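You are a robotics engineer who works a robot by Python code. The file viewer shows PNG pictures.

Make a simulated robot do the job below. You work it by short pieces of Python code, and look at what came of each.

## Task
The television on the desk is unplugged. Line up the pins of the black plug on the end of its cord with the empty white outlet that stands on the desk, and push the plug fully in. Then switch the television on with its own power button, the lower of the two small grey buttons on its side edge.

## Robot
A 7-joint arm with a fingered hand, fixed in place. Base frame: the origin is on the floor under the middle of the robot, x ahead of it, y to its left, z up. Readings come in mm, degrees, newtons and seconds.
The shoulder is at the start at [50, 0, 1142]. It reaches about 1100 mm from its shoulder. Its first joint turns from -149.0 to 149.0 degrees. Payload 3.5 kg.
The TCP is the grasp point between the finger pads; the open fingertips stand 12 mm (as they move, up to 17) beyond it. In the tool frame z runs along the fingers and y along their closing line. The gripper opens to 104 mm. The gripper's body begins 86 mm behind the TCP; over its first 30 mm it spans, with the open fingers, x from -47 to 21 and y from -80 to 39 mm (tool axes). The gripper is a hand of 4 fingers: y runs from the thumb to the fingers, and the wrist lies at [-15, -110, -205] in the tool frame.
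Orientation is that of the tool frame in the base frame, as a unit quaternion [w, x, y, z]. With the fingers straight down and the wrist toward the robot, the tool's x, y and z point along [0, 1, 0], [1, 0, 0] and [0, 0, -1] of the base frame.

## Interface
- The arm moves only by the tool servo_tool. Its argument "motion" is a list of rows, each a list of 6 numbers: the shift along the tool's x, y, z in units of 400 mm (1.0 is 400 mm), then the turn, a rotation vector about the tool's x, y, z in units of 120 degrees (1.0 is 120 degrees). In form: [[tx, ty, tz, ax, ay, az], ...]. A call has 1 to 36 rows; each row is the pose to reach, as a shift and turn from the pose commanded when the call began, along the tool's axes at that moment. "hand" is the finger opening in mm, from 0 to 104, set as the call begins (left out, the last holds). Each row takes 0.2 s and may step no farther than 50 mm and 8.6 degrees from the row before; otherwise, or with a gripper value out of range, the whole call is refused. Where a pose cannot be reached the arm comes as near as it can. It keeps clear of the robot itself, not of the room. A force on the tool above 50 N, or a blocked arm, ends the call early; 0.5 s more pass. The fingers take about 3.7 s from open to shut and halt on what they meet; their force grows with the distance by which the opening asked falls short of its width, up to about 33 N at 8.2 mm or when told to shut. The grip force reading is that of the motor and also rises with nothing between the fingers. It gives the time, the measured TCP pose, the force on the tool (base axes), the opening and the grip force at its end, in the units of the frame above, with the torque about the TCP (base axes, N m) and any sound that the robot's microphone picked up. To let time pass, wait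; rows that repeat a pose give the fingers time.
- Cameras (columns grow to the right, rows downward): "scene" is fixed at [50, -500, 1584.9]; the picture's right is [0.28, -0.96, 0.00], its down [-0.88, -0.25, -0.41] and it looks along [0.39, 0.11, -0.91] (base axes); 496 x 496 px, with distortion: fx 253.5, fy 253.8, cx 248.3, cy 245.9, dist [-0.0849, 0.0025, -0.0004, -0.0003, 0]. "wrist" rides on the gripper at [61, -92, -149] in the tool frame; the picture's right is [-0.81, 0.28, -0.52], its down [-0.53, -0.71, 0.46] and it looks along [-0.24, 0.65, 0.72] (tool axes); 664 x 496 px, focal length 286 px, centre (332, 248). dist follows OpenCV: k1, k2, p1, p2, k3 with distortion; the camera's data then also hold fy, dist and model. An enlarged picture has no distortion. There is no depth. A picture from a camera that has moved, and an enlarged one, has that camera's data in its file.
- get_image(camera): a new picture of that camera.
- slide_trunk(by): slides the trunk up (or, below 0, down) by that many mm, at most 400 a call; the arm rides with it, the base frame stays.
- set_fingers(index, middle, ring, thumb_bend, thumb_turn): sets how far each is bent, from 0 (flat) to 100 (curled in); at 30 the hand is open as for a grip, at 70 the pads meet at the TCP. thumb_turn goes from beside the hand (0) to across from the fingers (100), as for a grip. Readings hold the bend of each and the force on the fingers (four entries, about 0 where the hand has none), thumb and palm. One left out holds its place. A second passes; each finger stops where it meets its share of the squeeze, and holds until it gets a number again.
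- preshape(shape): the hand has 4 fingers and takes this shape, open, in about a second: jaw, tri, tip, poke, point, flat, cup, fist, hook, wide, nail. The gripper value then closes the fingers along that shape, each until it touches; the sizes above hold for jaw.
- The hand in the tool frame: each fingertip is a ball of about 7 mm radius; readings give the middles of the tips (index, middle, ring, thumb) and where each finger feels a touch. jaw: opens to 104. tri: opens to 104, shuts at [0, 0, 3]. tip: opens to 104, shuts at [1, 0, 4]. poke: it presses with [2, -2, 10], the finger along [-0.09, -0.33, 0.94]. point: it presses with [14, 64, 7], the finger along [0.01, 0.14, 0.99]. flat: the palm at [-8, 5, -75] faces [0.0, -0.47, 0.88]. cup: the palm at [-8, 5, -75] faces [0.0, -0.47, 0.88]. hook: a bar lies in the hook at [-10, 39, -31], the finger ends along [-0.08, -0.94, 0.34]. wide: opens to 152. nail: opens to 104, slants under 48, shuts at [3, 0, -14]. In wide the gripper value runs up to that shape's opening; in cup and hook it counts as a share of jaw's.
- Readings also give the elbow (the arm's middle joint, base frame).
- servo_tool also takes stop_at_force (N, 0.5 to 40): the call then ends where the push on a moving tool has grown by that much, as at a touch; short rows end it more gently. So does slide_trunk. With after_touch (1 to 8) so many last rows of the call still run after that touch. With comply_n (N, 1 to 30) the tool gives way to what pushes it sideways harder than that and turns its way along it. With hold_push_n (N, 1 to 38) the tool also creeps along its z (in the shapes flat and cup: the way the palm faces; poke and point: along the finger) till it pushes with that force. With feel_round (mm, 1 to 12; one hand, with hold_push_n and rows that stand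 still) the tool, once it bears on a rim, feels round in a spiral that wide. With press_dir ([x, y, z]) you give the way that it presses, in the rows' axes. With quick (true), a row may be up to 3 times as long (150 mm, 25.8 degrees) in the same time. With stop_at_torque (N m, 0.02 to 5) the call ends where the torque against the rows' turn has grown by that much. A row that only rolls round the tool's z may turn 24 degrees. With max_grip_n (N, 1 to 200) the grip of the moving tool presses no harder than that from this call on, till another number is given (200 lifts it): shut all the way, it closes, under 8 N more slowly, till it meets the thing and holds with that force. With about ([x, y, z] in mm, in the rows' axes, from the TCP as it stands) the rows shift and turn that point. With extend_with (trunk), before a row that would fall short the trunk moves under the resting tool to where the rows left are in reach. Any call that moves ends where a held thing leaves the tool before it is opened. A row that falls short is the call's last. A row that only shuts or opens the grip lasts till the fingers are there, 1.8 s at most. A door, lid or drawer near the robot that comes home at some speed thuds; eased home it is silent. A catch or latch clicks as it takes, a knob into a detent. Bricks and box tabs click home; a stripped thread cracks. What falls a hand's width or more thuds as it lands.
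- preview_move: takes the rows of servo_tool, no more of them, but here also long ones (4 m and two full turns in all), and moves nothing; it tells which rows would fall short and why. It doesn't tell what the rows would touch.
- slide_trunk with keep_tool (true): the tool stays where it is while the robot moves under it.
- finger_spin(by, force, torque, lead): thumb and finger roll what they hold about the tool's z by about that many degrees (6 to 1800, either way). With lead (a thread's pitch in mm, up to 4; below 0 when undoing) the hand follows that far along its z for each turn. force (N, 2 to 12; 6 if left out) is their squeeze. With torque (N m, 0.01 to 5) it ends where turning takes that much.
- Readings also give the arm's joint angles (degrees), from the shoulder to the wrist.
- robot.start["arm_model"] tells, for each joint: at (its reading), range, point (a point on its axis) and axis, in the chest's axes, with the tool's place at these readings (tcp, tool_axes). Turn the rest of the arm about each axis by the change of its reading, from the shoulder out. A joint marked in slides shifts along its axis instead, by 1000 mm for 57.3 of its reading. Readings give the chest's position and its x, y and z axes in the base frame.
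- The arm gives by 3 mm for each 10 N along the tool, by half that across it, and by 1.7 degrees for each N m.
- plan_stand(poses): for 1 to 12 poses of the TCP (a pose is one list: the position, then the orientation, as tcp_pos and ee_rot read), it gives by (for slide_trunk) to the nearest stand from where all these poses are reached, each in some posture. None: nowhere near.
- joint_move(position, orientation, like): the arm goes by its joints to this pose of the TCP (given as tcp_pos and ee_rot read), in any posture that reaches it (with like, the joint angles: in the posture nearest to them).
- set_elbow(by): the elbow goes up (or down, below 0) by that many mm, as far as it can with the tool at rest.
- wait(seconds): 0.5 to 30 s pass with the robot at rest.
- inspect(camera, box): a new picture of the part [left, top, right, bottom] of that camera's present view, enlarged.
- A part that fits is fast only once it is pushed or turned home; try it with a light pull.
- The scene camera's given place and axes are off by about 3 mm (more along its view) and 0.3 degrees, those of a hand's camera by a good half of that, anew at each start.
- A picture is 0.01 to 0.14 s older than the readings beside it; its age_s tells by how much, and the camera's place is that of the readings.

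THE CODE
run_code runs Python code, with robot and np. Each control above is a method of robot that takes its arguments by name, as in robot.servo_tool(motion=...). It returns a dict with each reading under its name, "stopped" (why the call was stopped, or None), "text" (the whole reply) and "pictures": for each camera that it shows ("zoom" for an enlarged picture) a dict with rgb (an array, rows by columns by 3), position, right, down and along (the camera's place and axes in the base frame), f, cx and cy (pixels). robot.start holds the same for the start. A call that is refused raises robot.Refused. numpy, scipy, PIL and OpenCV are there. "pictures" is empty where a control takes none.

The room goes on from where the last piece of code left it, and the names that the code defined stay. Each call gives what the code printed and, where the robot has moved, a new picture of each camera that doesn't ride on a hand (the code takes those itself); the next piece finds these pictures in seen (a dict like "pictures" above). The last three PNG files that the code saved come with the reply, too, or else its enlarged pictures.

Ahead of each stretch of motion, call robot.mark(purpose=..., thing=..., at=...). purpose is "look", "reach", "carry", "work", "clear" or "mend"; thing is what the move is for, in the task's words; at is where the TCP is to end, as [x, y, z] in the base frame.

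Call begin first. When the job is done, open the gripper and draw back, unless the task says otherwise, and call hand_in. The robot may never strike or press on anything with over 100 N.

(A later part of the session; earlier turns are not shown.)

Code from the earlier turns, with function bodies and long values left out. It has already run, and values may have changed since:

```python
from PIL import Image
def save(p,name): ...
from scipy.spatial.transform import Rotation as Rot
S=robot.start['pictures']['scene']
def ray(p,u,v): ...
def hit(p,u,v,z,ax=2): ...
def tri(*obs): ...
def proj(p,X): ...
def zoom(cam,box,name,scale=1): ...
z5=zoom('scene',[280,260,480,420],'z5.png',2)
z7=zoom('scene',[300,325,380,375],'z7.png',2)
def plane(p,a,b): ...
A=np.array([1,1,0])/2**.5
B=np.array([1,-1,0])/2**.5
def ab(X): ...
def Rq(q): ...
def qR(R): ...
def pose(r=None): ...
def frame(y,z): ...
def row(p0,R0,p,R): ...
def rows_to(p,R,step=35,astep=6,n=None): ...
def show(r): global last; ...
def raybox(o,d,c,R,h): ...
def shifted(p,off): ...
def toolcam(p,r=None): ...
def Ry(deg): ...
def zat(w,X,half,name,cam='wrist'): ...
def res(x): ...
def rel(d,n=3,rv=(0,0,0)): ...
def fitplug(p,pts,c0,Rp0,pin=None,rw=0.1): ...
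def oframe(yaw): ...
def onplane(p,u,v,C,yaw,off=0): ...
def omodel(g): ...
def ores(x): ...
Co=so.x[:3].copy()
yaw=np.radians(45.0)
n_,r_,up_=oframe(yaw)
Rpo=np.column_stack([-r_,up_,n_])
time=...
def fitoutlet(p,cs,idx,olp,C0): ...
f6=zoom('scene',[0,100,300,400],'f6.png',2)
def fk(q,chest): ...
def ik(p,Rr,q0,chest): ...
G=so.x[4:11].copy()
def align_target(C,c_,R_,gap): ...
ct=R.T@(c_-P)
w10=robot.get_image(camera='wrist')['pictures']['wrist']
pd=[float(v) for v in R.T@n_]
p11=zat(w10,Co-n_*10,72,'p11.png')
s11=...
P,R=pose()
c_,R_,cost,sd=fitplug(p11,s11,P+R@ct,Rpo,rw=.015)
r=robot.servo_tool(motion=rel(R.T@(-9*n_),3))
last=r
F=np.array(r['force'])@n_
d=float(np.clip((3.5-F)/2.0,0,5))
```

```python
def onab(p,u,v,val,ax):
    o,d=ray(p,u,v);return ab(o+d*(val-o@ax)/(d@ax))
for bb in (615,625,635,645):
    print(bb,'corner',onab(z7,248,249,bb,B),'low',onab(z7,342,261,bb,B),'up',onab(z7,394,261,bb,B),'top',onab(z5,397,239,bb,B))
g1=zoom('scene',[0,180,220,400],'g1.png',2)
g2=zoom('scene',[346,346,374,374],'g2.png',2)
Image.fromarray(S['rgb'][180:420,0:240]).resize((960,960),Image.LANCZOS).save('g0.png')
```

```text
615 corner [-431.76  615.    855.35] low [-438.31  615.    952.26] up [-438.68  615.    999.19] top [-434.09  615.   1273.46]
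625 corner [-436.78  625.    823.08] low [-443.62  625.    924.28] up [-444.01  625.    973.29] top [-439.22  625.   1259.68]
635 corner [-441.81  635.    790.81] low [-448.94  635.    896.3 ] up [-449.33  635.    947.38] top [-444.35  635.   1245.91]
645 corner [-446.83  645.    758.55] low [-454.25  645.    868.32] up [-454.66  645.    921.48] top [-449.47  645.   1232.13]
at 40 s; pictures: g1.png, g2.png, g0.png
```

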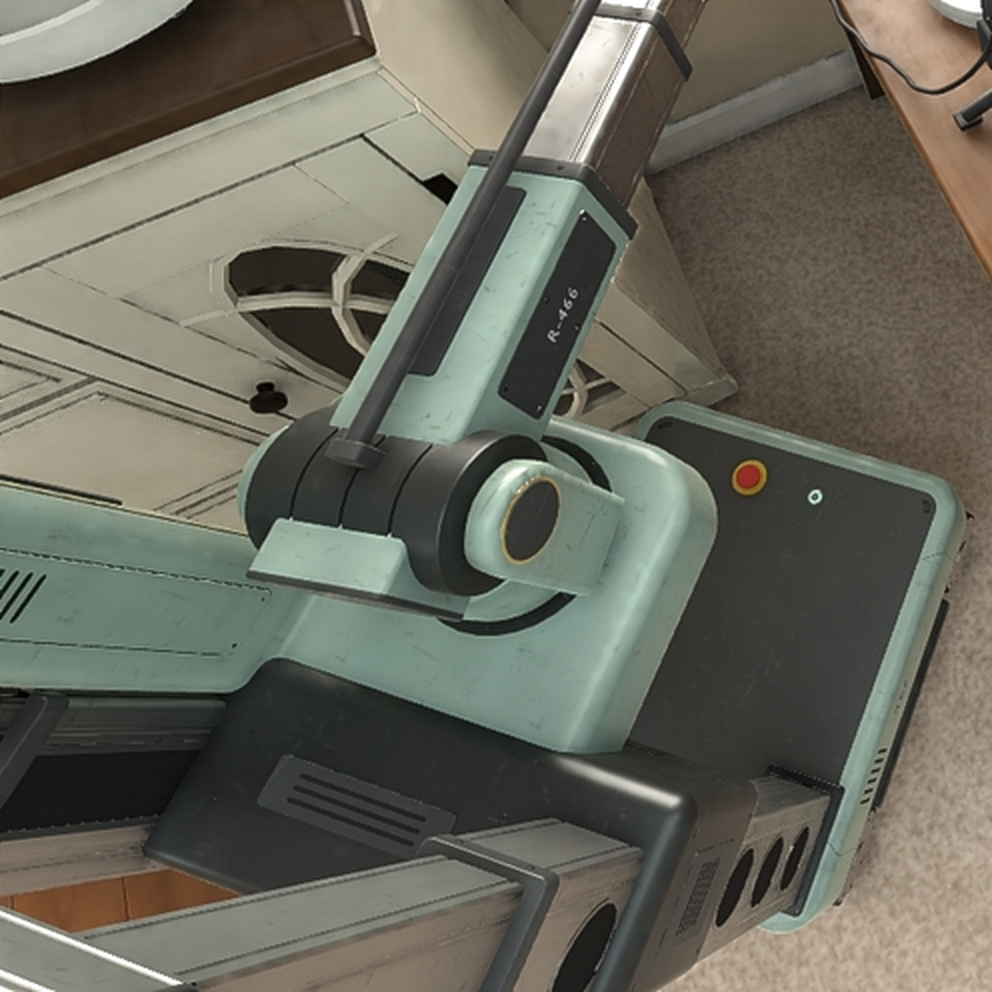

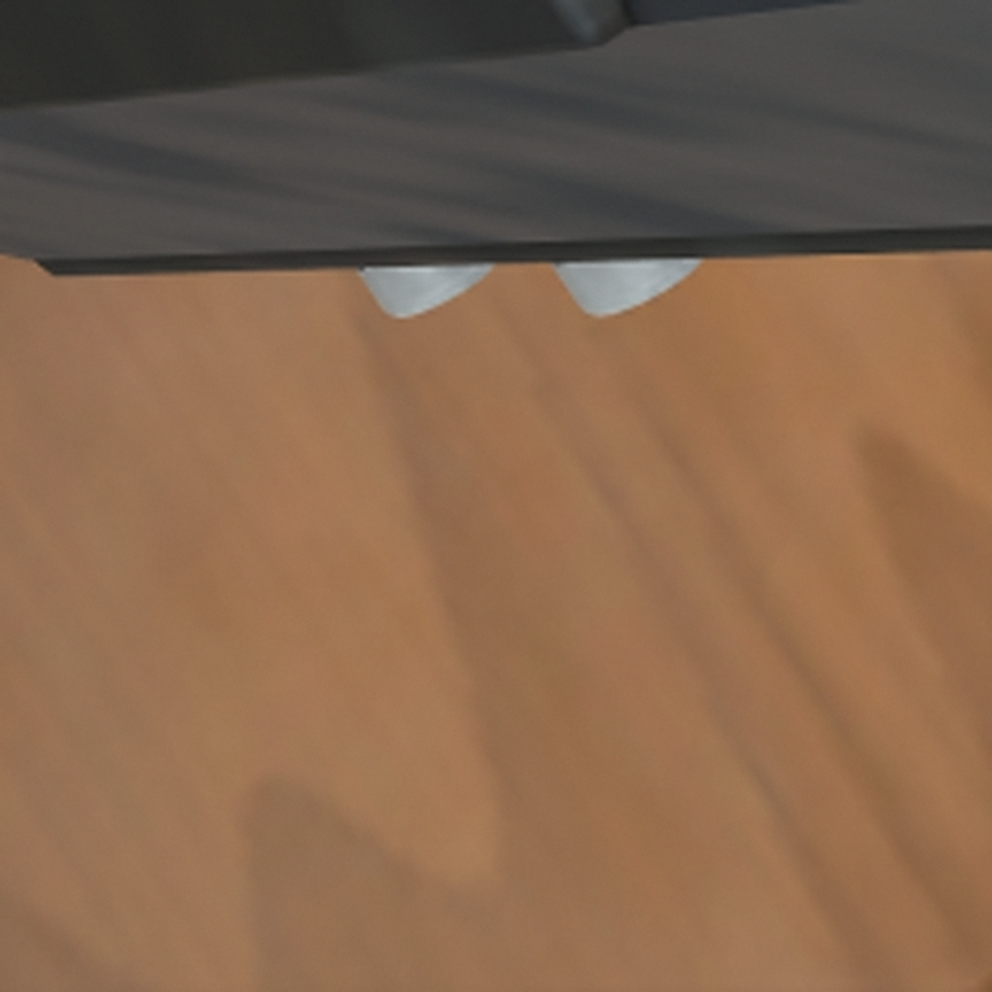

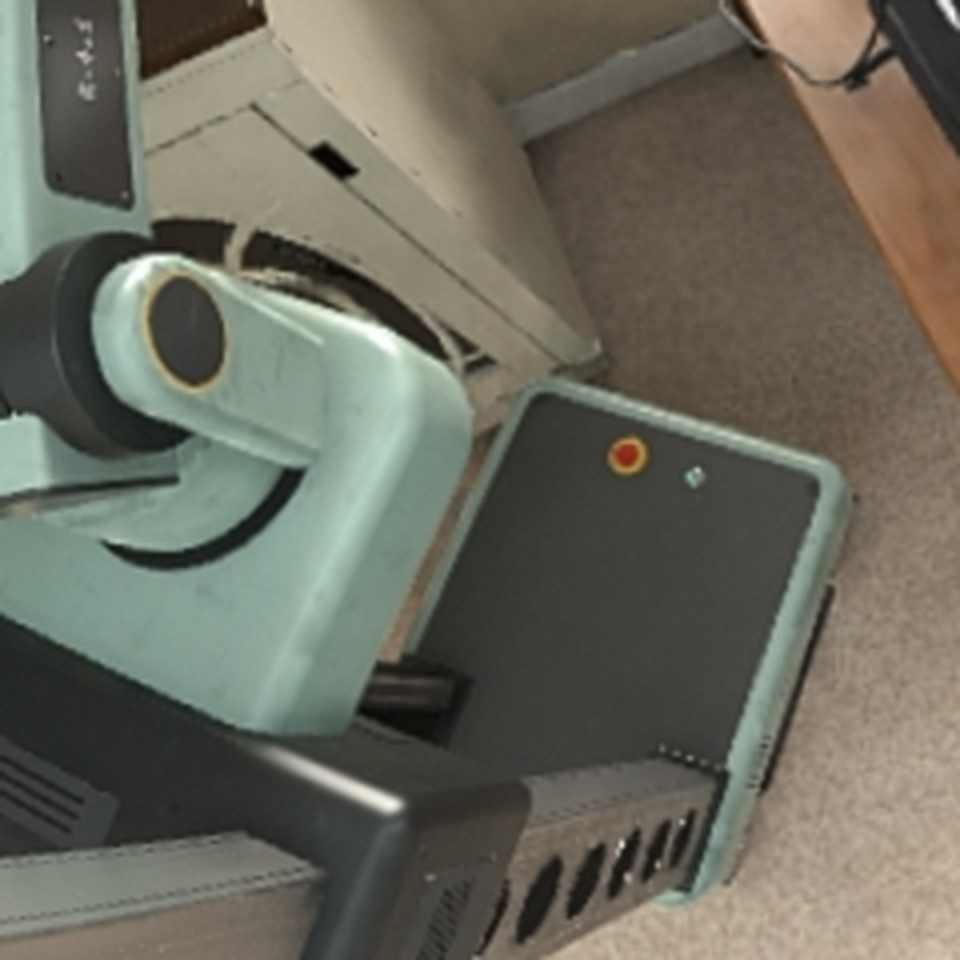

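```python
P,R=pose()
pb=P-n_*95+up_*35-r_*10
robot.mark(purpose='clear',thing='black plug',at=[float(v) for v in pb])
r=robot.servo_tool(motion=rel(R.T@(1.5*n_),1)*5,hand=58);last=r
print(r['grip_width'],r['force'],r['finger forces'],r['stopped'])
if r['grip_width']>45:
    show(robot.servo_tool(motion=rows_to(pb,R,n=5)))
w13=robot.get_image(camera='wrist')['pictures']['wrist'];save(w13,'w13.png')
p13=zat(w13,Co-n_*10,72,'p13.png')
f13=zoom('scene',[135,80,205,150],'f13.png',2)
```

```text
58.5 [0.1, -0.2, -0.4] [0.0, 0.1, 0.0, 0.0, 0.0, 0.0] None
stopped None
time 43.5
tcp_pos [881.1, 92.3, 878.9]
ee_rot [-0.236, 0.723, 0.297, 0.577]
force [-0.5, -0.4, 0.4]
moment [0.02, 0.01, -0.01]
grip_width 57.6
grasp_force 0.1
bend [48.0, 47.0, 95.0, 48.0, 100.0]
finger forces [0.0, 0.0, 0.1, 0.0, 0.0, 0.0]
fingertips [[8.5, 35.8, 4.1], [-9.3, 35.9, 3.8], [-25.1, -6.8, -55.1], [-0.6, -36.4, 3.0]]
joint angles [-2.5, 90.0, 6.0, 6.0, 23.0, -11.1, 58.7]
* joints allow a turn about the tool's z of [150.0, 0.0]
at 43 s; pictures: scene, w13.png, p13.png, f13.png
```

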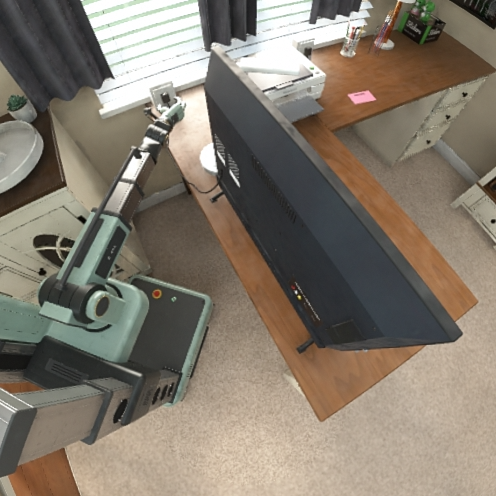

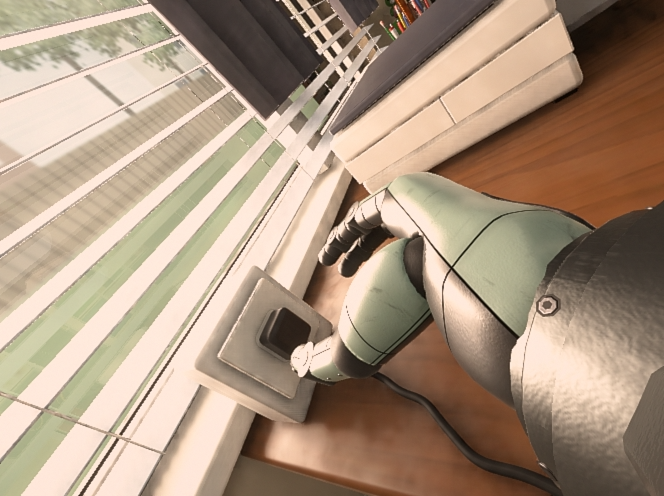

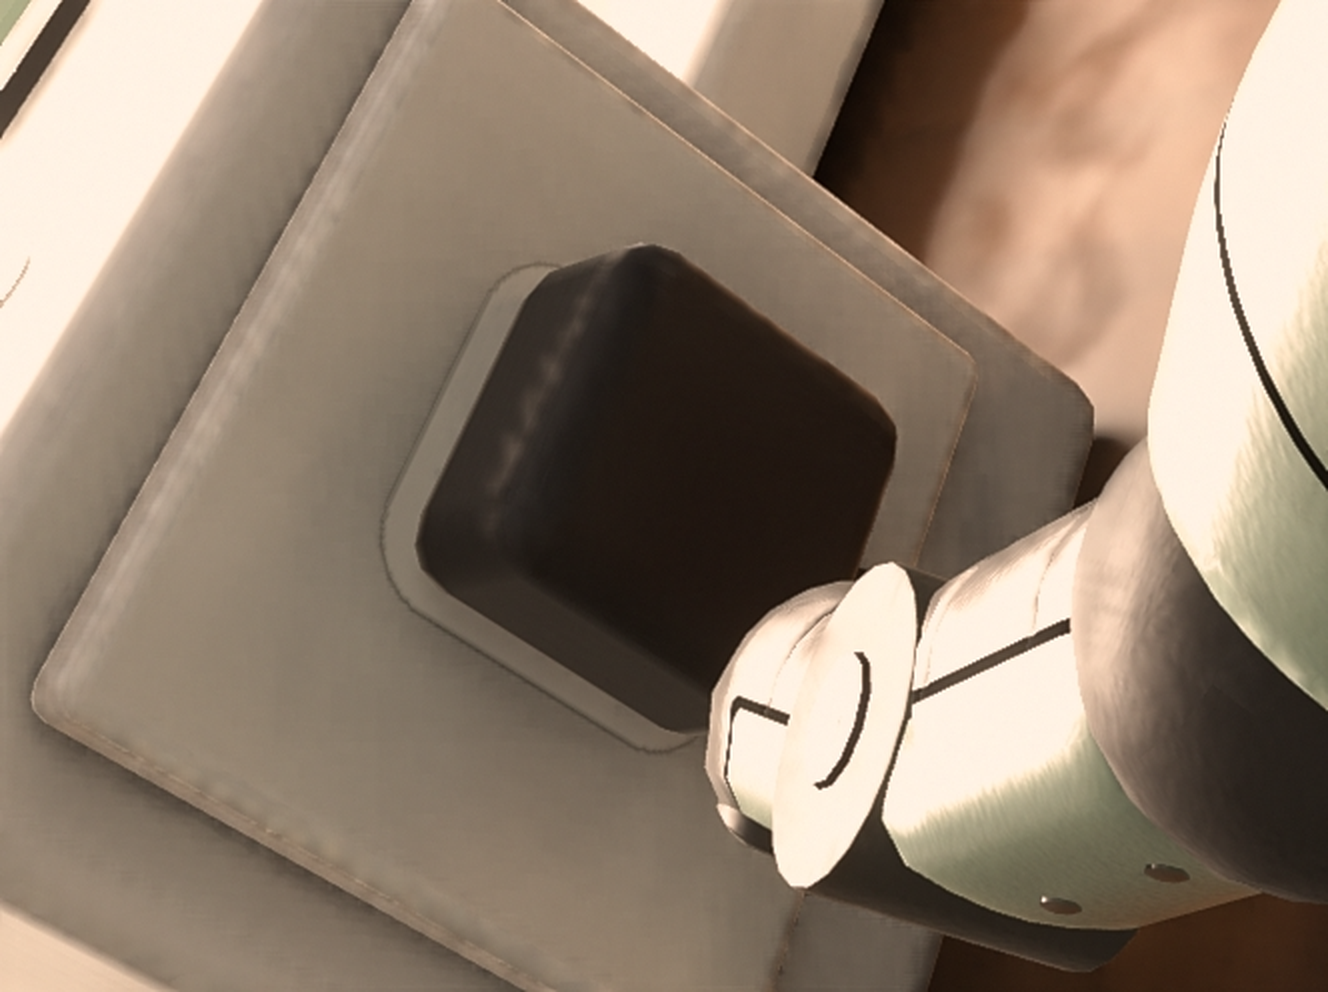

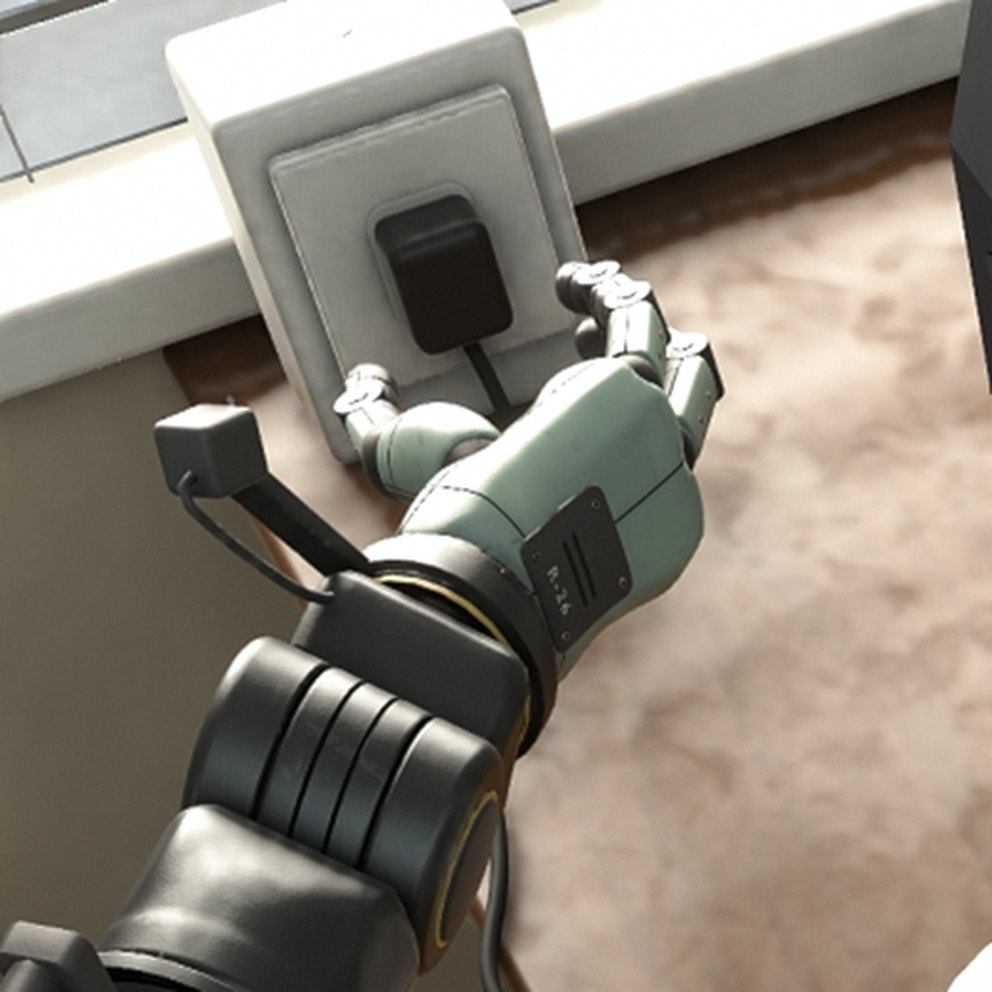

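```python
from scipy.interpolate import PchipInterpolator
def AB(a,b,z): return a*A+b*B+np.array([0,0,z])
fd=np.array([-0.09,-0.33,0.94]);fd/=np.linalg.norm(fd);tipT=np.array([2,-2,10.])
yawz=np.radians(45-17);pit=np.radians(5)
zt=np.array([np.cos(yawz)*np.cos(pit),np.sin(yawz)*np.cos(pit),-np.sin(pit)])
Rb=frame([np.sin(yawz),-np.cos(yawz),0],zt);print('finger',ab(Rb@fd))
pp=AB(-515,620,925)-Rb@tipT
ch=np.array(last['chest position']);q0=np.array(last['joint angles'])
qf=ik(pp,Rb,np.array([104,92,11,11,85,-95,0]),ch);print(pp,qf)
W=np.array([q0,[3,98,2.5,2.5,55,-42,28],[22,103,.7,.7,76,-84,4],[46,105,.5,.5,82,-100,-4],[78,104,.6,.6,84,-101,-4],[101,98,3.5,3.5,85,-99,0],qf])
sp=PchipInterpolator(np.arange(len(W)),W)
ts=np.linspace(0,len(W)-1,600);PS=[fk(sp(t),ch) for t in ts]
ds=[0]+[max(np.linalg.norm(PS[i][0]-PS[i-1][0])/50,np.degrees(Rot.from_matrix(PS[i][1]@PS[i-1][1].T).magnitude())/8.6) for i in range(1,600)]
cs=np.cumsum(ds);print('rows min',cs[-1])
N=36;wts=np.ones(N);wts[:2]=[.55,.85];wts[-3:]=[.85,.65,.35];tg=np.cumsum(wts)/wts.sum()*cs[-1];print('max step',cs[-1]/wts.sum())
P,R=pose();Pf,Rf=fk(q0,ch)
hp=np.array([[x_,y_,z_] for x_ in(-47,24) for y_ in(-55,50) for z_ in(-90,10)]+[[-47,39,-116],[21,39,-116],[80,-92,-149]],float)
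def dbox(X,lo,hi): return np.linalg.norm(np.maximum(0,np.maximum(np.array(lo)-X,X-np.array(hi))))
m=[]
for g in tg:
    q=sp(np.interp(g,cs,ts));p,Rk=fk(q,ch);m.append(row(Pf,Rf,p,Rk))
    pts=[ab(p+Rk@h) for h in hp];wr=ab(p+Rk@np.array([-15,-110,-205]))
    print(q[[0,1,2,4,5,6]].round(0),ab(p).round(0),'tv',round(min(dbox(X,[-455,570,780],[300,660,1280]) for X in pts)),round(dbox(wr,[-455,570,780],[300,660,1280])-65),'lamp',round(min(dbox(X,[360,610,780],[420,800,1250]) for X in pts)),'zmin',round(min(min(X[2] for X in pts),wr[2]-70)))
print(robot.preview_move(motion=m)['text'])
```

```text
finger [ 0.98 -0.04 -0.17]
[  66.24 -809.09  923.88] [105.11  91.03  12.53  12.53  86.14 -96.05  -2.44]
rows min 27.763367143175785
max step 0.8106092596547675
[ -2.  91.   6.  27. -14.  55.] [678. 541. 888.] tv 255 152 lamp 138 zmin 839
[ -2.  93.   5.  34. -19.  49.] [660. 513. 897.] tv 240 144 lamp 129 zmin 846
[ -1.  95.   4.  41. -26.  42.] [638. 481. 907.] tv 224 135 lamp 124 zmin 855
[  1.  96.   3.  48. -33.  35.] [614. 449. 917.] tv 211 127 lamp 125 zmin 864
[  3.  98.   3.  54. -40.  29.] [591. 417. 926.] tv 203 121 lamp 132 zmin 873
[  5.  99.   2.  59. -49.  23.] [565. 388. 934.] tv 196 115 lamp 140 zmin 881
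[  8. 100.   2.  64. -57.  18.] [533. 364. 942.] tv 185 109 lamp 147 zmin 889
[ 12. 101.   1.  68. -66.  13.] [498. 345. 950.] tv 174 104 lamp 154 zmin 898
[ 16. 102.   1.  72. -74.   9.] [461. 331. 957.] tv 161 99 lamp 161 zmin 907
[ 20. 103.   1.  75. -82.   5.] [422. 325. 965.] tv 144 92 lamp 164 zmin 917
[ 26. 103.   1.  78. -88.   2.] [382. 331. 971.] tv 122 81 lamp 157 zmin 921
[ 31. 104.   1.  79. -93.  -1.] [343. 339. 976.] tv 107 73 lamp 159 zmin 924
[ 37. 105.   1.  81. -97.  -3.] [304. 350. 979.] tv 97 68 lamp 168 zmin 926
[  43.  105.    1.   82. -100.   -4.] [267. 366. 982.] tv 84 66 lamp 181 zmin 928
[  49.  105.    1.   82. -100.   -4.] [231. 385. 984.] tv 70 67 lamp 204 zmin 929
[  55.  105.    1.   83. -100.   -4.] [194. 402. 985.] tv 60 71 lamp 210 zmin 930
[  61.  105.    1.   83. -101.   -4.] [156. 416. 985.] tv 54 80 lamp 229 zmin 930
[  67.  105.    1.   83. -101.   -4.] [117. 426. 985.] tv 52 92 lamp 256 zmin 930
[  73.  104.    1.   84. -101.   -4.] [ 77. 432. 985.] tv 53 108 lamp 287 zmin 930
[  78.  104.    1.   84. -101.   -4.] [ 36. 435. 984.] tv 58 127 lamp 324 zmin 929
[  83.  103.    1.   84. -101.   -4.] [ -4. 439. 983.] tv 62 143 lamp 363 zmin 929
[  88.  103.    1.   84. -101.   -3.] [-44. 445. 982.] tv 64 155 lamp 402 zmin 928
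[  92.  102.    2.   85. -100.   -2.] [-84. 450. 980.] tv 66 166 lamp 443 zmin 927
[  95.  101.    2.   85. -100.   -1.] [-124.  455.  978.] tv 62 174 lamp 484 zmin 926
[  98.   99.    3.   85. -100.   -0.] [-164.  460.  975.] tv 57 180 lamp 526 zmin 923
[101.  98.   3.  85. -99.  -0.] [-204.  468.  971.] tv 50 180 lamp 566 zmin 916
[102.  97.   4.  85. -99.  -0.] [-242.  482.  967.] tv 37 172 lamp 603 zmin 909
[103.  96.   5.  85. -98.  -0.] [-279.  498.  963.] tv 21 160 lamp 635 zmin 904
[104.  95.   6.  85. -98.  -0.] [-316.  514.  959.] tv 5 150 lamp 667 zmin 898
[104.  94.   7.  86. -98.  -1.] [-353.  531.  955.] tv 0 144 lamp 699 zmin 893
[104.  94.   8.  86. -97.  -1.] [-389.  548.  950.] tv 0 145 lamp 731 zmin 887
[105.  93.   9.  86. -97.  -1.] [-425.  565.  944.] tv 0 151 lamp 764 zmin 880
[105.  92.  11.  86. -97.  -2.] [-461.  583.  938.] tv 8 163 lamp 797 zmin 872
[105.  92.  11.  86. -96.  -2.] [-491.  599.  932.] tv 21 177 lamp 825 zmin 866
[105.  91.  12.  86. -96.  -2.] [-513.  612.  927.] tv 32 190 lamp 847 zmin 860
[105.  91.  13.  86. -96.  -2.] [-525.  619.  924.] tv 43 197 lamp 859 zmin 857
every row is in reach
fingertips at the last pose, as now bent (base frame): [[91.0, -842.0, 937.0], [90.0, -843.0, 920.0], [16.0, -834.0, 909.0], [55.0, -779.0, 928.0]]
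at 43 s; pictures: scene
```

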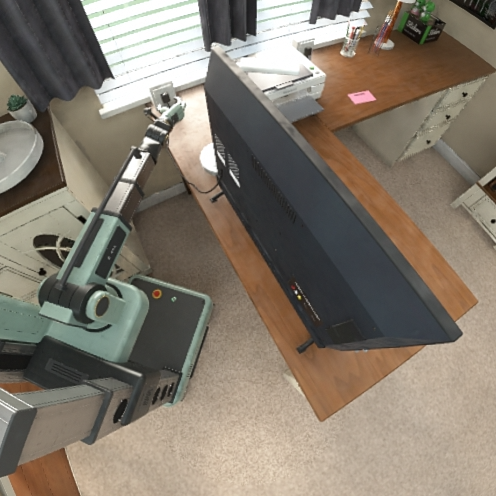

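```python
pit=np.radians(1)
zt=np.array([np.cos(yawz)*np.cos(pit),np.sin(yawz)*np.cos(pit),-np.sin(pit)])
Rb=frame([np.sin(yawz),-np.cos(yawz),0],zt);print('finger',ab(Rb@fd))
pp=AB(-525,560,930)-Rb@tipT
qf=ik(pp,Rb,np.array([104,92,11,11,85,-95,0]),ch);print(pp,qf)
W=np.array([q0,[3,98,2.5,2.5,55,-42,28],[22,104,.6,.6,76,-84,4],[46,107,.3,.3,82,-102,-4],[84,106,.4,.4,84,-105,-4],[107,99,4,4,87,-105,-3],[111.5,94,9.3,9.3,88,-103,-2],qf])
sp=PchipInterpolator([0,1,2,3,4,5,5.8,6.4],W)
ts=np.linspace(0,6.4,600);PS=[fk(sp(t),ch) for t in ts]
ds=[0]+[max(np.linalg.norm(PS[i][0]-PS[i-1][0])/50,np.degrees(Rot.from_matrix(PS[i][1]@PS[i-1][1].T).magnitude())/8.6) for i in range(1,600)]
cs=np.cumsum(ds);tg=np.cumsum(wts)/wts.sum()*cs[-1];print('max step',cs[-1]/wts.sum())
m=[]
for g in tg:
    q=sp(np.interp(g,cs,ts));p,Rk=fk(q,ch);m.append(row(Pf,Rf,p,Rk))
    pts=[ab(p+Rk@h) for h in hp];wr=ab(p+Rk@np.array([-15,-110,-205]))
    print(q[[0,1,2,4,5,6]].round(0),ab(p).round(0),'tv',round(min(dbox(X,[-455,570,780],[300,660,1280]) for X in pts)),round(dbox(wr,[-455,570,780],[300,660,1280])-65),'zmin',round(min(min(X[2] for X in pts),wr[2]-70)))
print(robot.preview_move(motion=m)['text'])
print('column', [hit(g1,u,v,z) for u,v,z in [(340,401,860),(340,401,900),(320,428,860),(278,410,860)]])
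```

```text
finger [ 0.99 -0.04 -0.11]
[  16.83 -773.69  928.17] [ 109.09   90.35   11.96   11.96   89.29 -100.08   -0.43]
max step 0.8185266336032978
[ -2.  91.   5.  27. -14.  55.] [678. 540. 887.] tv 255 152 zmin 838
[ -2.  93.   5.  34. -19.  49.] [660. 512. 896.] tv 240 144 zmin 845
[ -1.  94.   4.  41. -26.  42.] [637. 479. 905.] tv 223 134 zmin 853
[  1.  96.   3.  48. -33.  35.] [613. 447. 916.] tv 211 126 zmin 863
[  3.  98.   3.  54. -41.  29.] [590. 416. 926.] tv 203 121 zmin 873
[  5.  99.   2.  59. -49.  23.] [563. 386. 936.] tv 195 115 zmin 883
[  8. 100.   2.  64. -58.  18.] [531. 363. 945.] tv 185 110 zmin 893
[ 12. 102.   1.  68. -66.  13.] [496. 344. 954.] tv 173 106 zmin 903
[ 16. 103.   1.  72. -74.   9.] [459. 329. 963.] tv 160 102 zmin 914
[ 20. 104.   1.  75. -82.   5.] [420. 322. 971.] tv 146 96 zmin 922
[ 26. 105.   1.  78. -88.   2.] [379. 324. 978.] tv 127 87 zmin 927
[ 31. 106.   0.  79. -94.  -1.] [339. 329. 984.] tv 117 81 zmin 931
[ 37. 107.   0.  81. -99.  -3.] [299. 337. 988.] tv 109 78 zmin 933
[  44.  107.    0.   82. -101.   -4.] [261. 351. 990.] tv 97 76 zmin 935
[  50.  107.    0.   82. -103.   -4.] [224. 369. 991.] tv 84 78 zmin 936
[  56.  107.    0.   83. -103.   -4.] [186. 385. 991.] tv 75 83 zmin 936
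[  63.  107.    0.   83. -104.   -4.] [147. 397. 991.] tv 70 93 zmin 936
[  69.  107.    0.   83. -104.   -4.] [107. 406. 991.] tv 70 108 zmin 936
[  75.  106.    0.   83. -105.   -4.] [ 67. 410. 991.] tv 73 126 zmin 936
[  81.  106.    0.   84. -105.   -4.] [ 26. 411. 990.] tv 80 148 zmin 935
[  87.  106.    0.   84. -105.   -4.] [-15. 411. 991.] tv 89 171 zmin 936
[  92.  105.    1.   85. -105.   -4.] [-56. 414. 991.] tv 94 185 zmin 936
[  96.  104.    1.   85. -105.   -4.] [-97. 418. 991.] tv 96 196 zmin 936
[ 100.  103.    2.   86. -105.   -4.] [-138.  421.  990.] tv 93 204 zmin 936
[ 103.  101.    3.   86. -105.   -3.] [-178.  424.  988.] tv 91 212 zmin 934
[ 105.  100.    3.   87. -105.   -3.] [-219.  427.  986.] tv 89 217 zmin 932
[ 107.   99.    4.   87. -105.   -3.] [-260.  432.  983.] tv 84 218 zmin 925
[ 109.   98.    5.   87. -105.   -3.] [-300.  441.  980.] tv 76 215 zmin 920
[ 110.   97.    6.   87. -105.   -3.] [-339.  450.  978.] tv 67 215 zmin 915
[ 111.   96.    7.   88. -104.   -2.] [-379.  461.  975.] tv 57 218 zmin 910
[ 111.   95.    8.   88. -104.   -2.] [-418.  472.  970.] tv 46 225 zmin 903
[ 111.   94.    9.   88. -103.   -2.] [-456.  486.  964.] tv 34 233 zmin 894
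[ 111.   93.   10.   88. -102.   -2.] [-490.  505.  953.] tv 41 240 zmin 880
[ 111.   92.   11.   89. -101.   -1.] [-515.  527.  943.] tv 64 242 zmin 866
[ 110.   91.   12.   89. -101.   -1.] [-530.  547.  933.] tv 79 239 zmin 854
[ 109.   90.   12.   89. -100.   -0.] [-535.  559.  928.] tv 81 236 zmin 847
every row is in reach
fingertips at the last pose, as now bent (base frame): [[41.0, -807.0, 942.0], [41.0, -808.0, 924.0], [-32.0, -798.0, 909.0], [5.0, -744.0, 933.0]]
column [array([ -77.35, -244.49,  860.  ]), array([ -70.32, -258.59,  900.  ]), array([-113.24, -233.28,  860.  ]), array([-109.83, -169.96,  860.  ])]
at 43 s; pictures: scene
```

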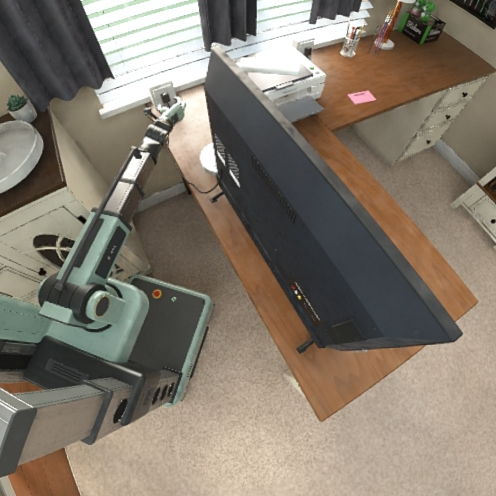

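```python
Sd=shifted(S,np.array([0,0,-229]));f6d=shifted(f6,np.array([0,0,-229]))
X,e=tri((g1,341,401),(f6d,190,443));print('carriage corner',X,e)
for uv in [(320,427),(278,410),(112,352)]: print(hit(g1,*uv,X[2]))
print('arm green end',[hit(g1,u,v,912+55-15) for u,v in [(236,77),(294,85)]], hit(g1,317,115,912-55-15))
for j1 in (112,115,118,121,124,127,130,135):
    q=np.array([j1,94,9,9,88,-103,-2.]);p,Rk=fk(q,ch)
    print(j1,robot.preview_move(motion=m[:31]+[row(Pf,Rf,p,Rk)])['text'].split('\n')[0][:200])
```

```text
carriage corner [ -83.69 -229.98  816.2 ] [1.06, 1.06]
[-122.   -216.61  816.2 ]
[-119.48 -150.02  816.2 ]
[-119.65  122.57  816.2 ]
arm green end [array([298.33,  75.2 , 952.  ]), array([310.18, -17.77, 952.  ])] [311.74  -1.98 842.  ]
112 every row is in reach
115 every row is in reach
118 every row is in reach
121 would fall short: row 32 (row 32: the arm would meet the robot's body; short by 10.0 mm and 1.0 degrees; the last pose is in reach with the trunk moved by 100.0 mm; with extend_with the robot looks fo
124 would fall short: row 32 (row 32: the arm would meet the robot's body; short by 49.0 mm and 4.0 degrees; no clear posture reaches the last pose from here; with extend_with the robot looks for a place 
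127 would fall short: row 32 (row 32: the arm would meet the robot's body; short by 86.0 mm and 7.0 degrees; no clear posture reaches the last pose from here; with extend_with the robot looks for a place 
130 would fall short: row 32 (row 32: the arm would meet the robot's body; short by 121.0 mm and 11.0 degrees; no clear posture reaches the last pose from here; with extend_with the robot looks for a plac
135 would fall short: row 32 (row 32: the arm would meet the robot's body; short by 179.0 mm and 16.0 degrees; no clear posture reaches the last pose from here; with extend_with the robot looks for a plac
at 43 s; pictures: scene
```

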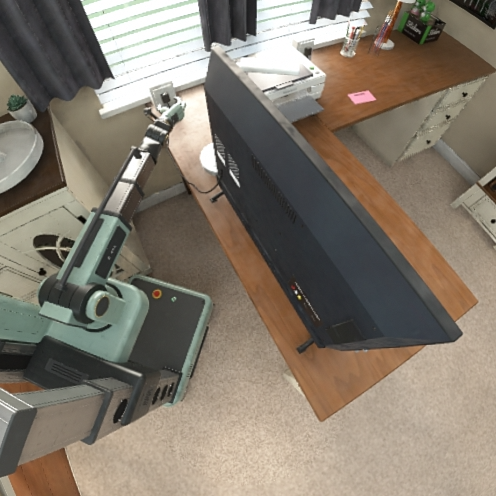

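```python
robot.mark(purpose='reach',thing="television's power button",at=[float(v) for v in pp])
r=robot.preshape(shape='poke');print(r['fingertips'],r['force'])
show(robot.servo_tool(motion=m))
time.sleep(0.6)
w14=robot.get_image(camera='wrist')['pictures']['wrist'];save(w14,'w14.png');r14=last
b14=zat(w14,AB(-440,628,945),72,'b14.png')
f14=zoom('scene',[270,290,420,440],'f14.png',2)
```

```text
[[0.8, 4.9, 3.7], [-9.0, -2.3, -42.2], [-24.6, -7.2, -53.7], [9.8, 0.0, -38.7]] [0.7, -1.0, 0.4]
stopped None
time 53.6
tcp_pos [19.4, -778.1, 931.9]
ee_rot [-0.168, 0.693, 0.176, 0.678]
force [0.2, 0.2, -0.3]
moment [0.0, 0.01, 0.03]
grip_width 0.0
grasp_force 0.1
bend [71.0, 93.0, 95.0, 100.0, 100.0]
finger forces [0.1, 0.1, 0.0, 0.0, 0.0, 0.0]
fingertips [[3.3, 0.9, 2.4], [-8.8, -4.7, -46.9], [-25.4, -7.3, -56.1], [5.8, -3.3, -40.7]]
joint angles [108.6, 90.7, 12.1, 12.1, 89.2, -99.9, -0.6]
* joints allow a turn about the tool's z of [60.0, -60.0]
at 54 s; pictures: scene, w14.png, b14.png, f14.png
```

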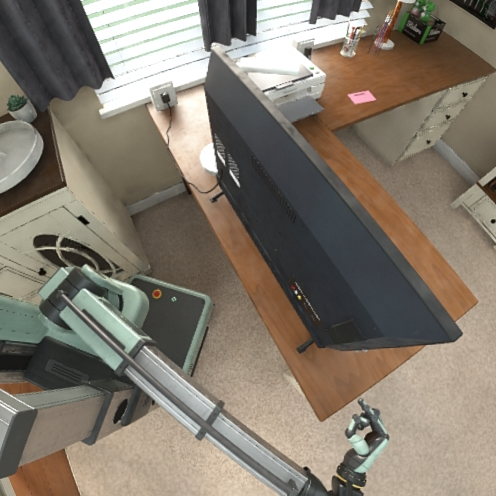

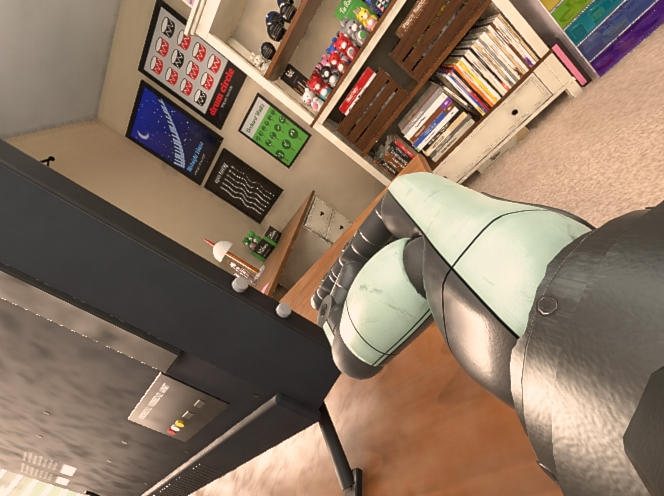

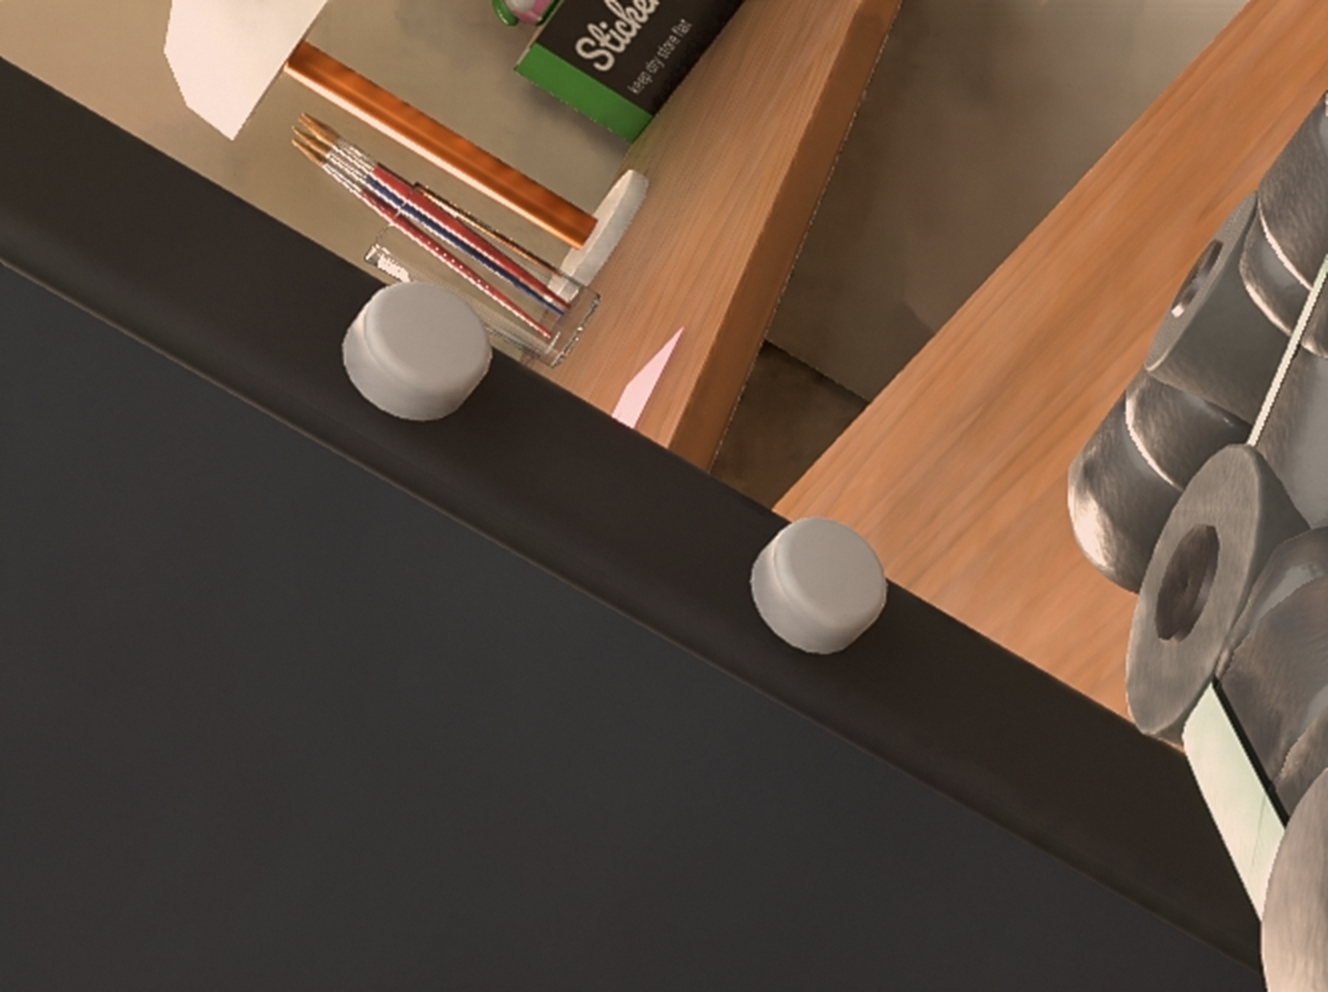

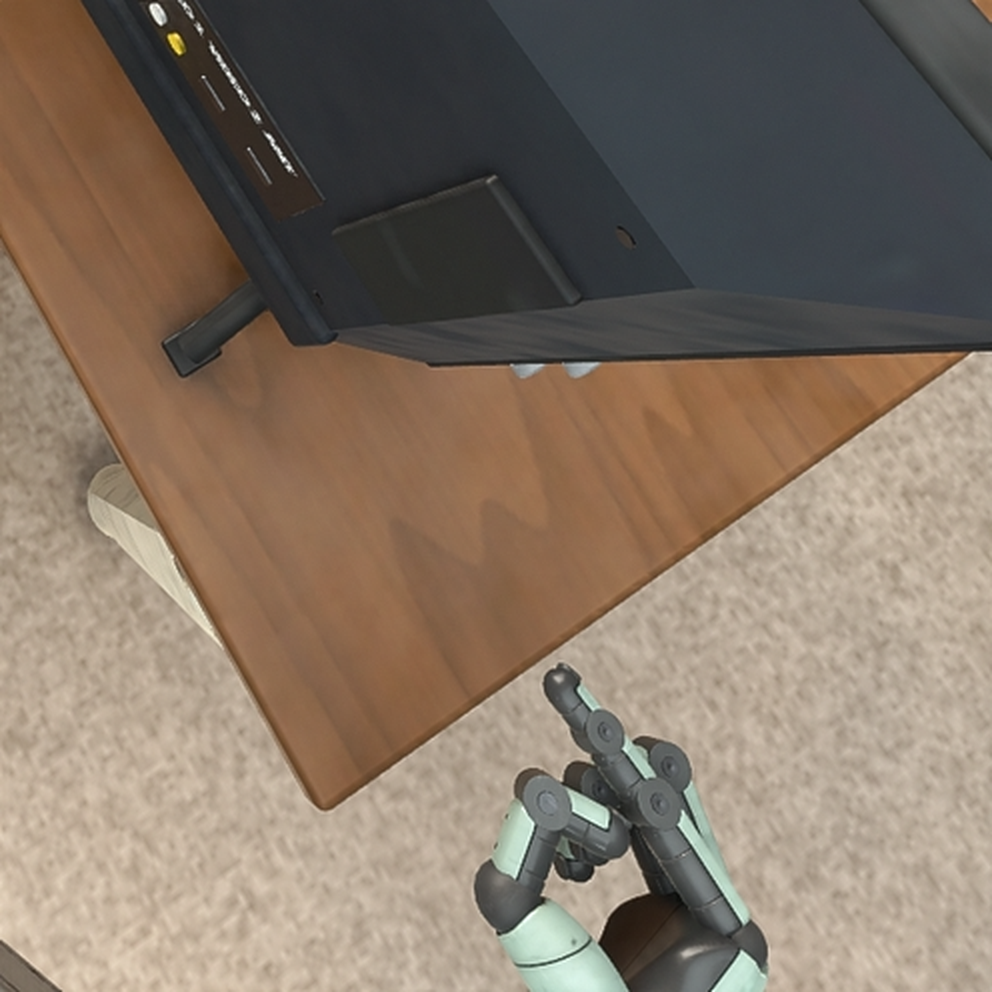

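```python
P,R=pose()
XL,e=tri((g2,461/2,268/2),(b14,415,285));print('low',ab(XL),e)
XU,e=tri((g2,665/2,265/2),(b14,425/2,333/2));print('up',ab(XU),e)
Xt,e=tri((f14,281,342),(b14,1140/2,520/2));print('tip',ab(Xt),e,ab(P+R@np.array(last['fingertips'][0])))
print(proj(b14,P+R@np.array(last['fingertips'][0]))*2,proj(f14,P+R@np.array(last['fingertips'][0]))*2)
print([proj(g2,XL+7*np.cos(t)*B+7*np.sin(t)*up_)*2 for t in np.radians([0,90,180,270])])
print([proj(b14,XL+7*np.cos(t)*B+7*np.sin(t)*up_)*2 for t in np.radians([0,90,180,270])])
```

```text
low [-441.63  631.61  926.58] [1.57, 1.57]
up [-441.86  631.38  976.76] [1.62, 1.62]
tip [-532.3   564.59  936.08] [1.2, 1.2] [-534.37  565.48  935.15]
[1172.03  484.57] [562.8  687.03]
[array([495.12, 232.74]), array([471.63, 265.05]), array([395.2 , 299.52]), array([419.47, 267.04])]
[array([848.05, 509.8 ]), array([778.09, 523.5 ]), array([816.02, 602.9 ]), array([885.95, 586.93])]
at 54 s; pictures: none, as the robot has not moved
```

```python
ft=np.array(last['fingertips'][0]);Bt=AB(-443.6,632.5,925.7)
pt=Bt-A*25-Rb@ft
robot.mark(purpose='reach',thing="television's power button",at=[float(v) for v in pt])
show(robot.servo_tool(motion=rows_to(pt,Rb,n=6)))
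time.sleep(0.6)
w15=robot.get_image(camera='wrist')['pictures']['wrist'];save(w15,'w15.png');r15=last
b15=zat(w15,Bt+[0,0,15],60,'b15.png')
f15=zoom('scene',[345,340,395,390],'f15.png',2)
sc_before=robot.get_image(camera='scene')['pictures']['scene']
P,R=pose();print(ab(P+R@np.array(last['fingertips'][0])))
```

```text
stopped None
time 55.5
tcp_pos [114.7, -778.1, 923.4]
ee_rot [-0.173, 0.693, 0.173, 0.679]
force [0.2, -0.3, 0.3]
moment [0.01, 0.0, -0.01]
grip_width 0.0
grasp_force 0.0
bend [71.0, 93.0, 95.0, 100.0, 100.0]
finger forces [0.1, 0.0, 0.1, 0.1, 0.0, 0.0]
fingertips [[3.3, 0.9, 2.4], [-8.8, -4.7, -46.9], [-25.4, -7.3, -56.1], [5.8, -3.3, -40.7]]
joint angles [102.1, 90.2, 11.3, 11.3, 88.9, -93.4, -0.5]
* joints allow a turn about the tool's z of [70.0, -60.0]
[-467.    632.89  926.65]
at 55 s; pictures: scene, w15.png, b15.png, f15.png
```

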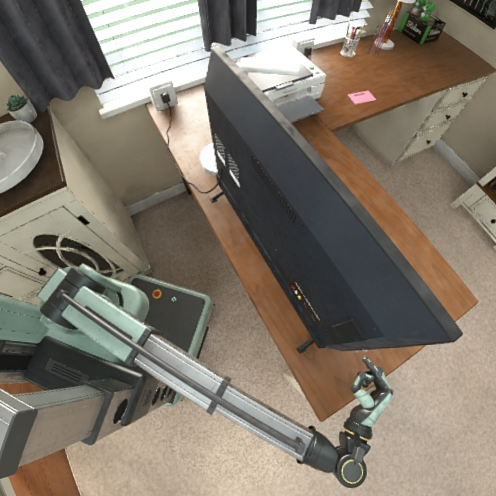

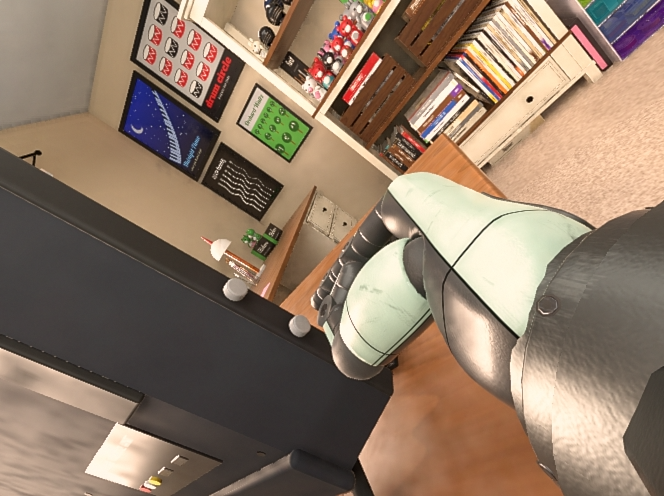

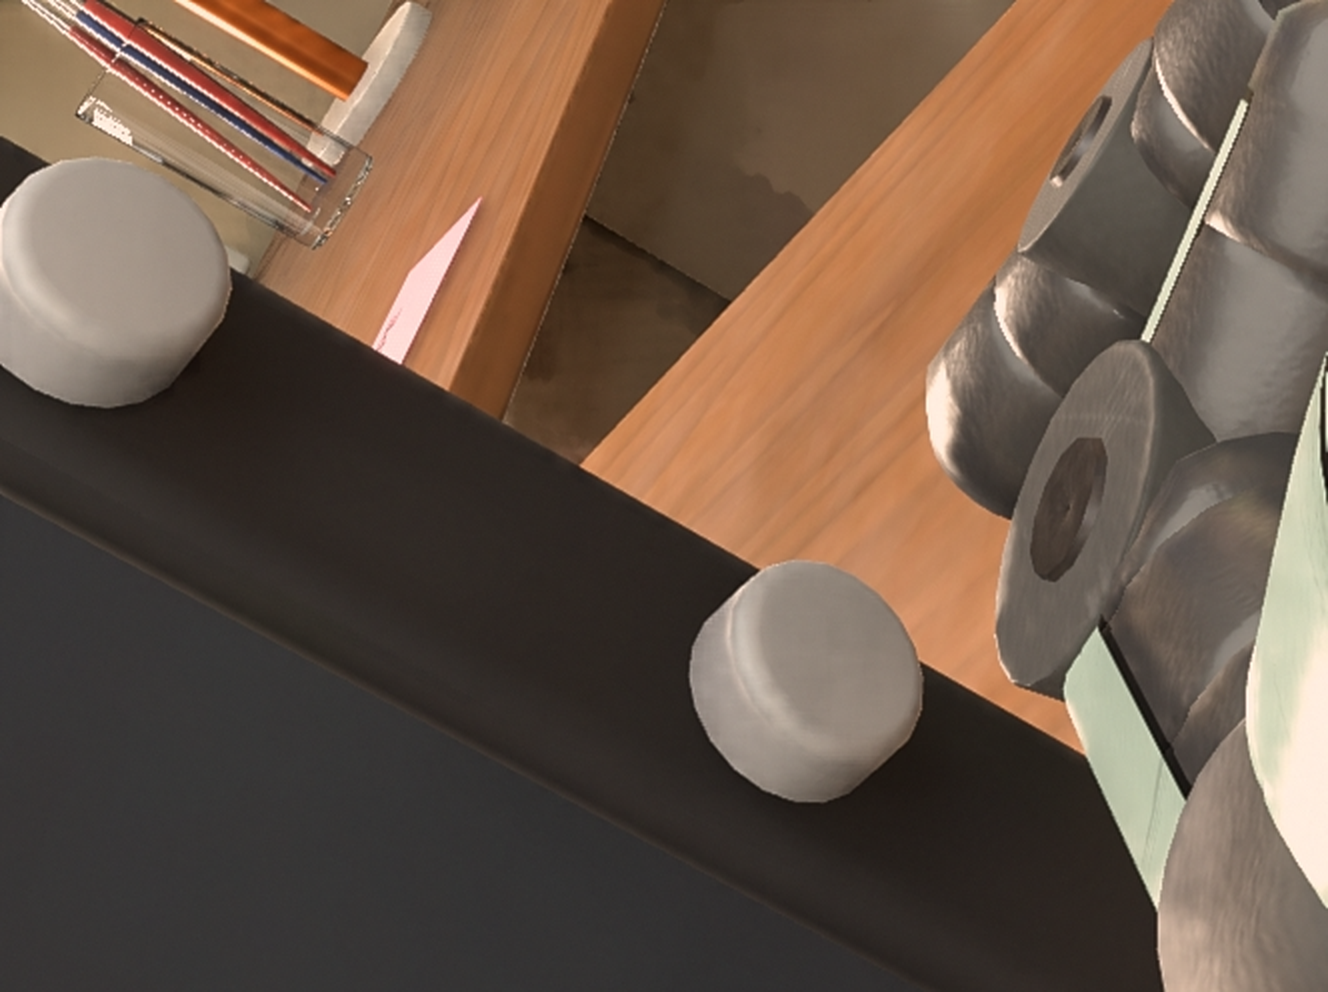

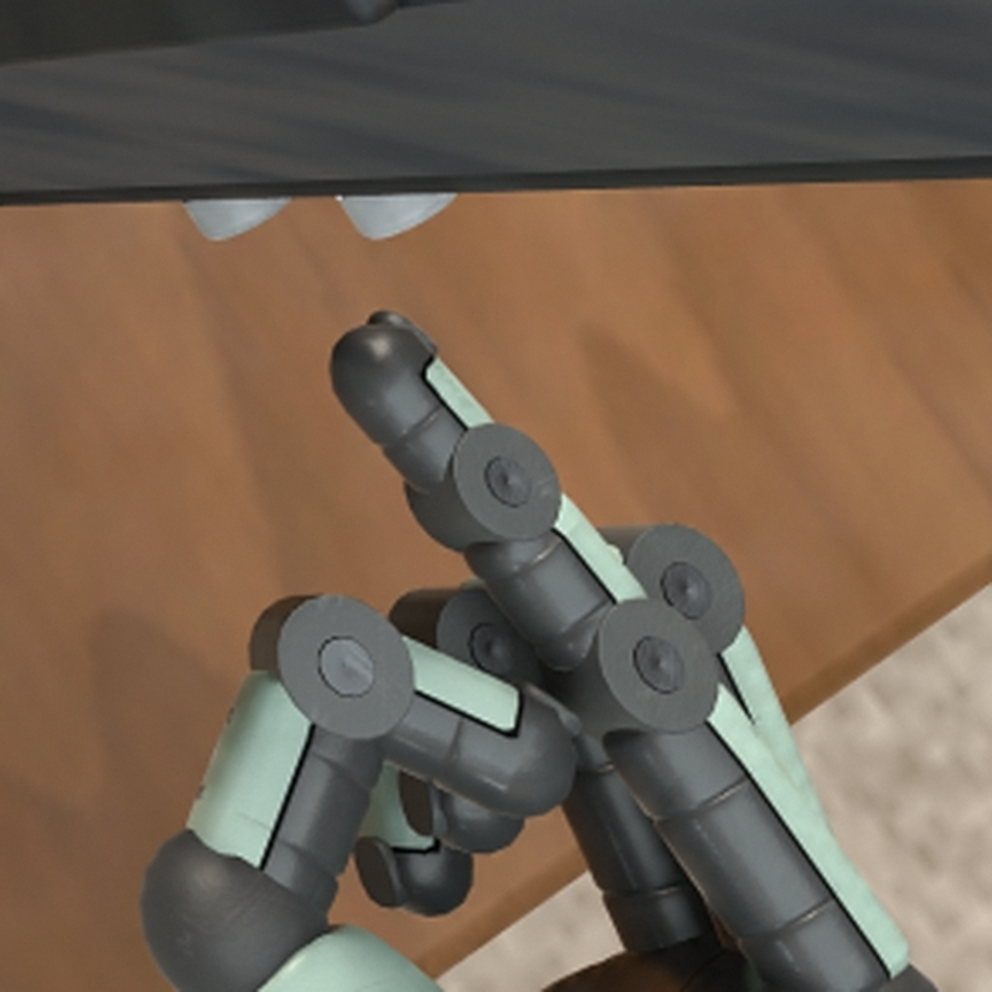

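```python
XL,e=tri((g2,470/2,266/2),(b15,828/2,652/2));print('low',ab(XL),e)
Xt,e=tri((f15,378/2,370/2),(b15,1028/2,415/2));print('tip',ab(Xt),e)
print(ab(XL)-ab(Xt))
print(ab(tri((b14,415,285),(b15,828/2,652/2))[0]))
```

```text
low [-441.78  632.17  927.17] [1.77, 1.77]
tip [-466.04  631.64  928.84] [0.44, 0.44]
[24.26  0.53 -1.67]
[-435.23  635.78  924.13]
at 55 s; pictures: none, as the robot has not moved
```

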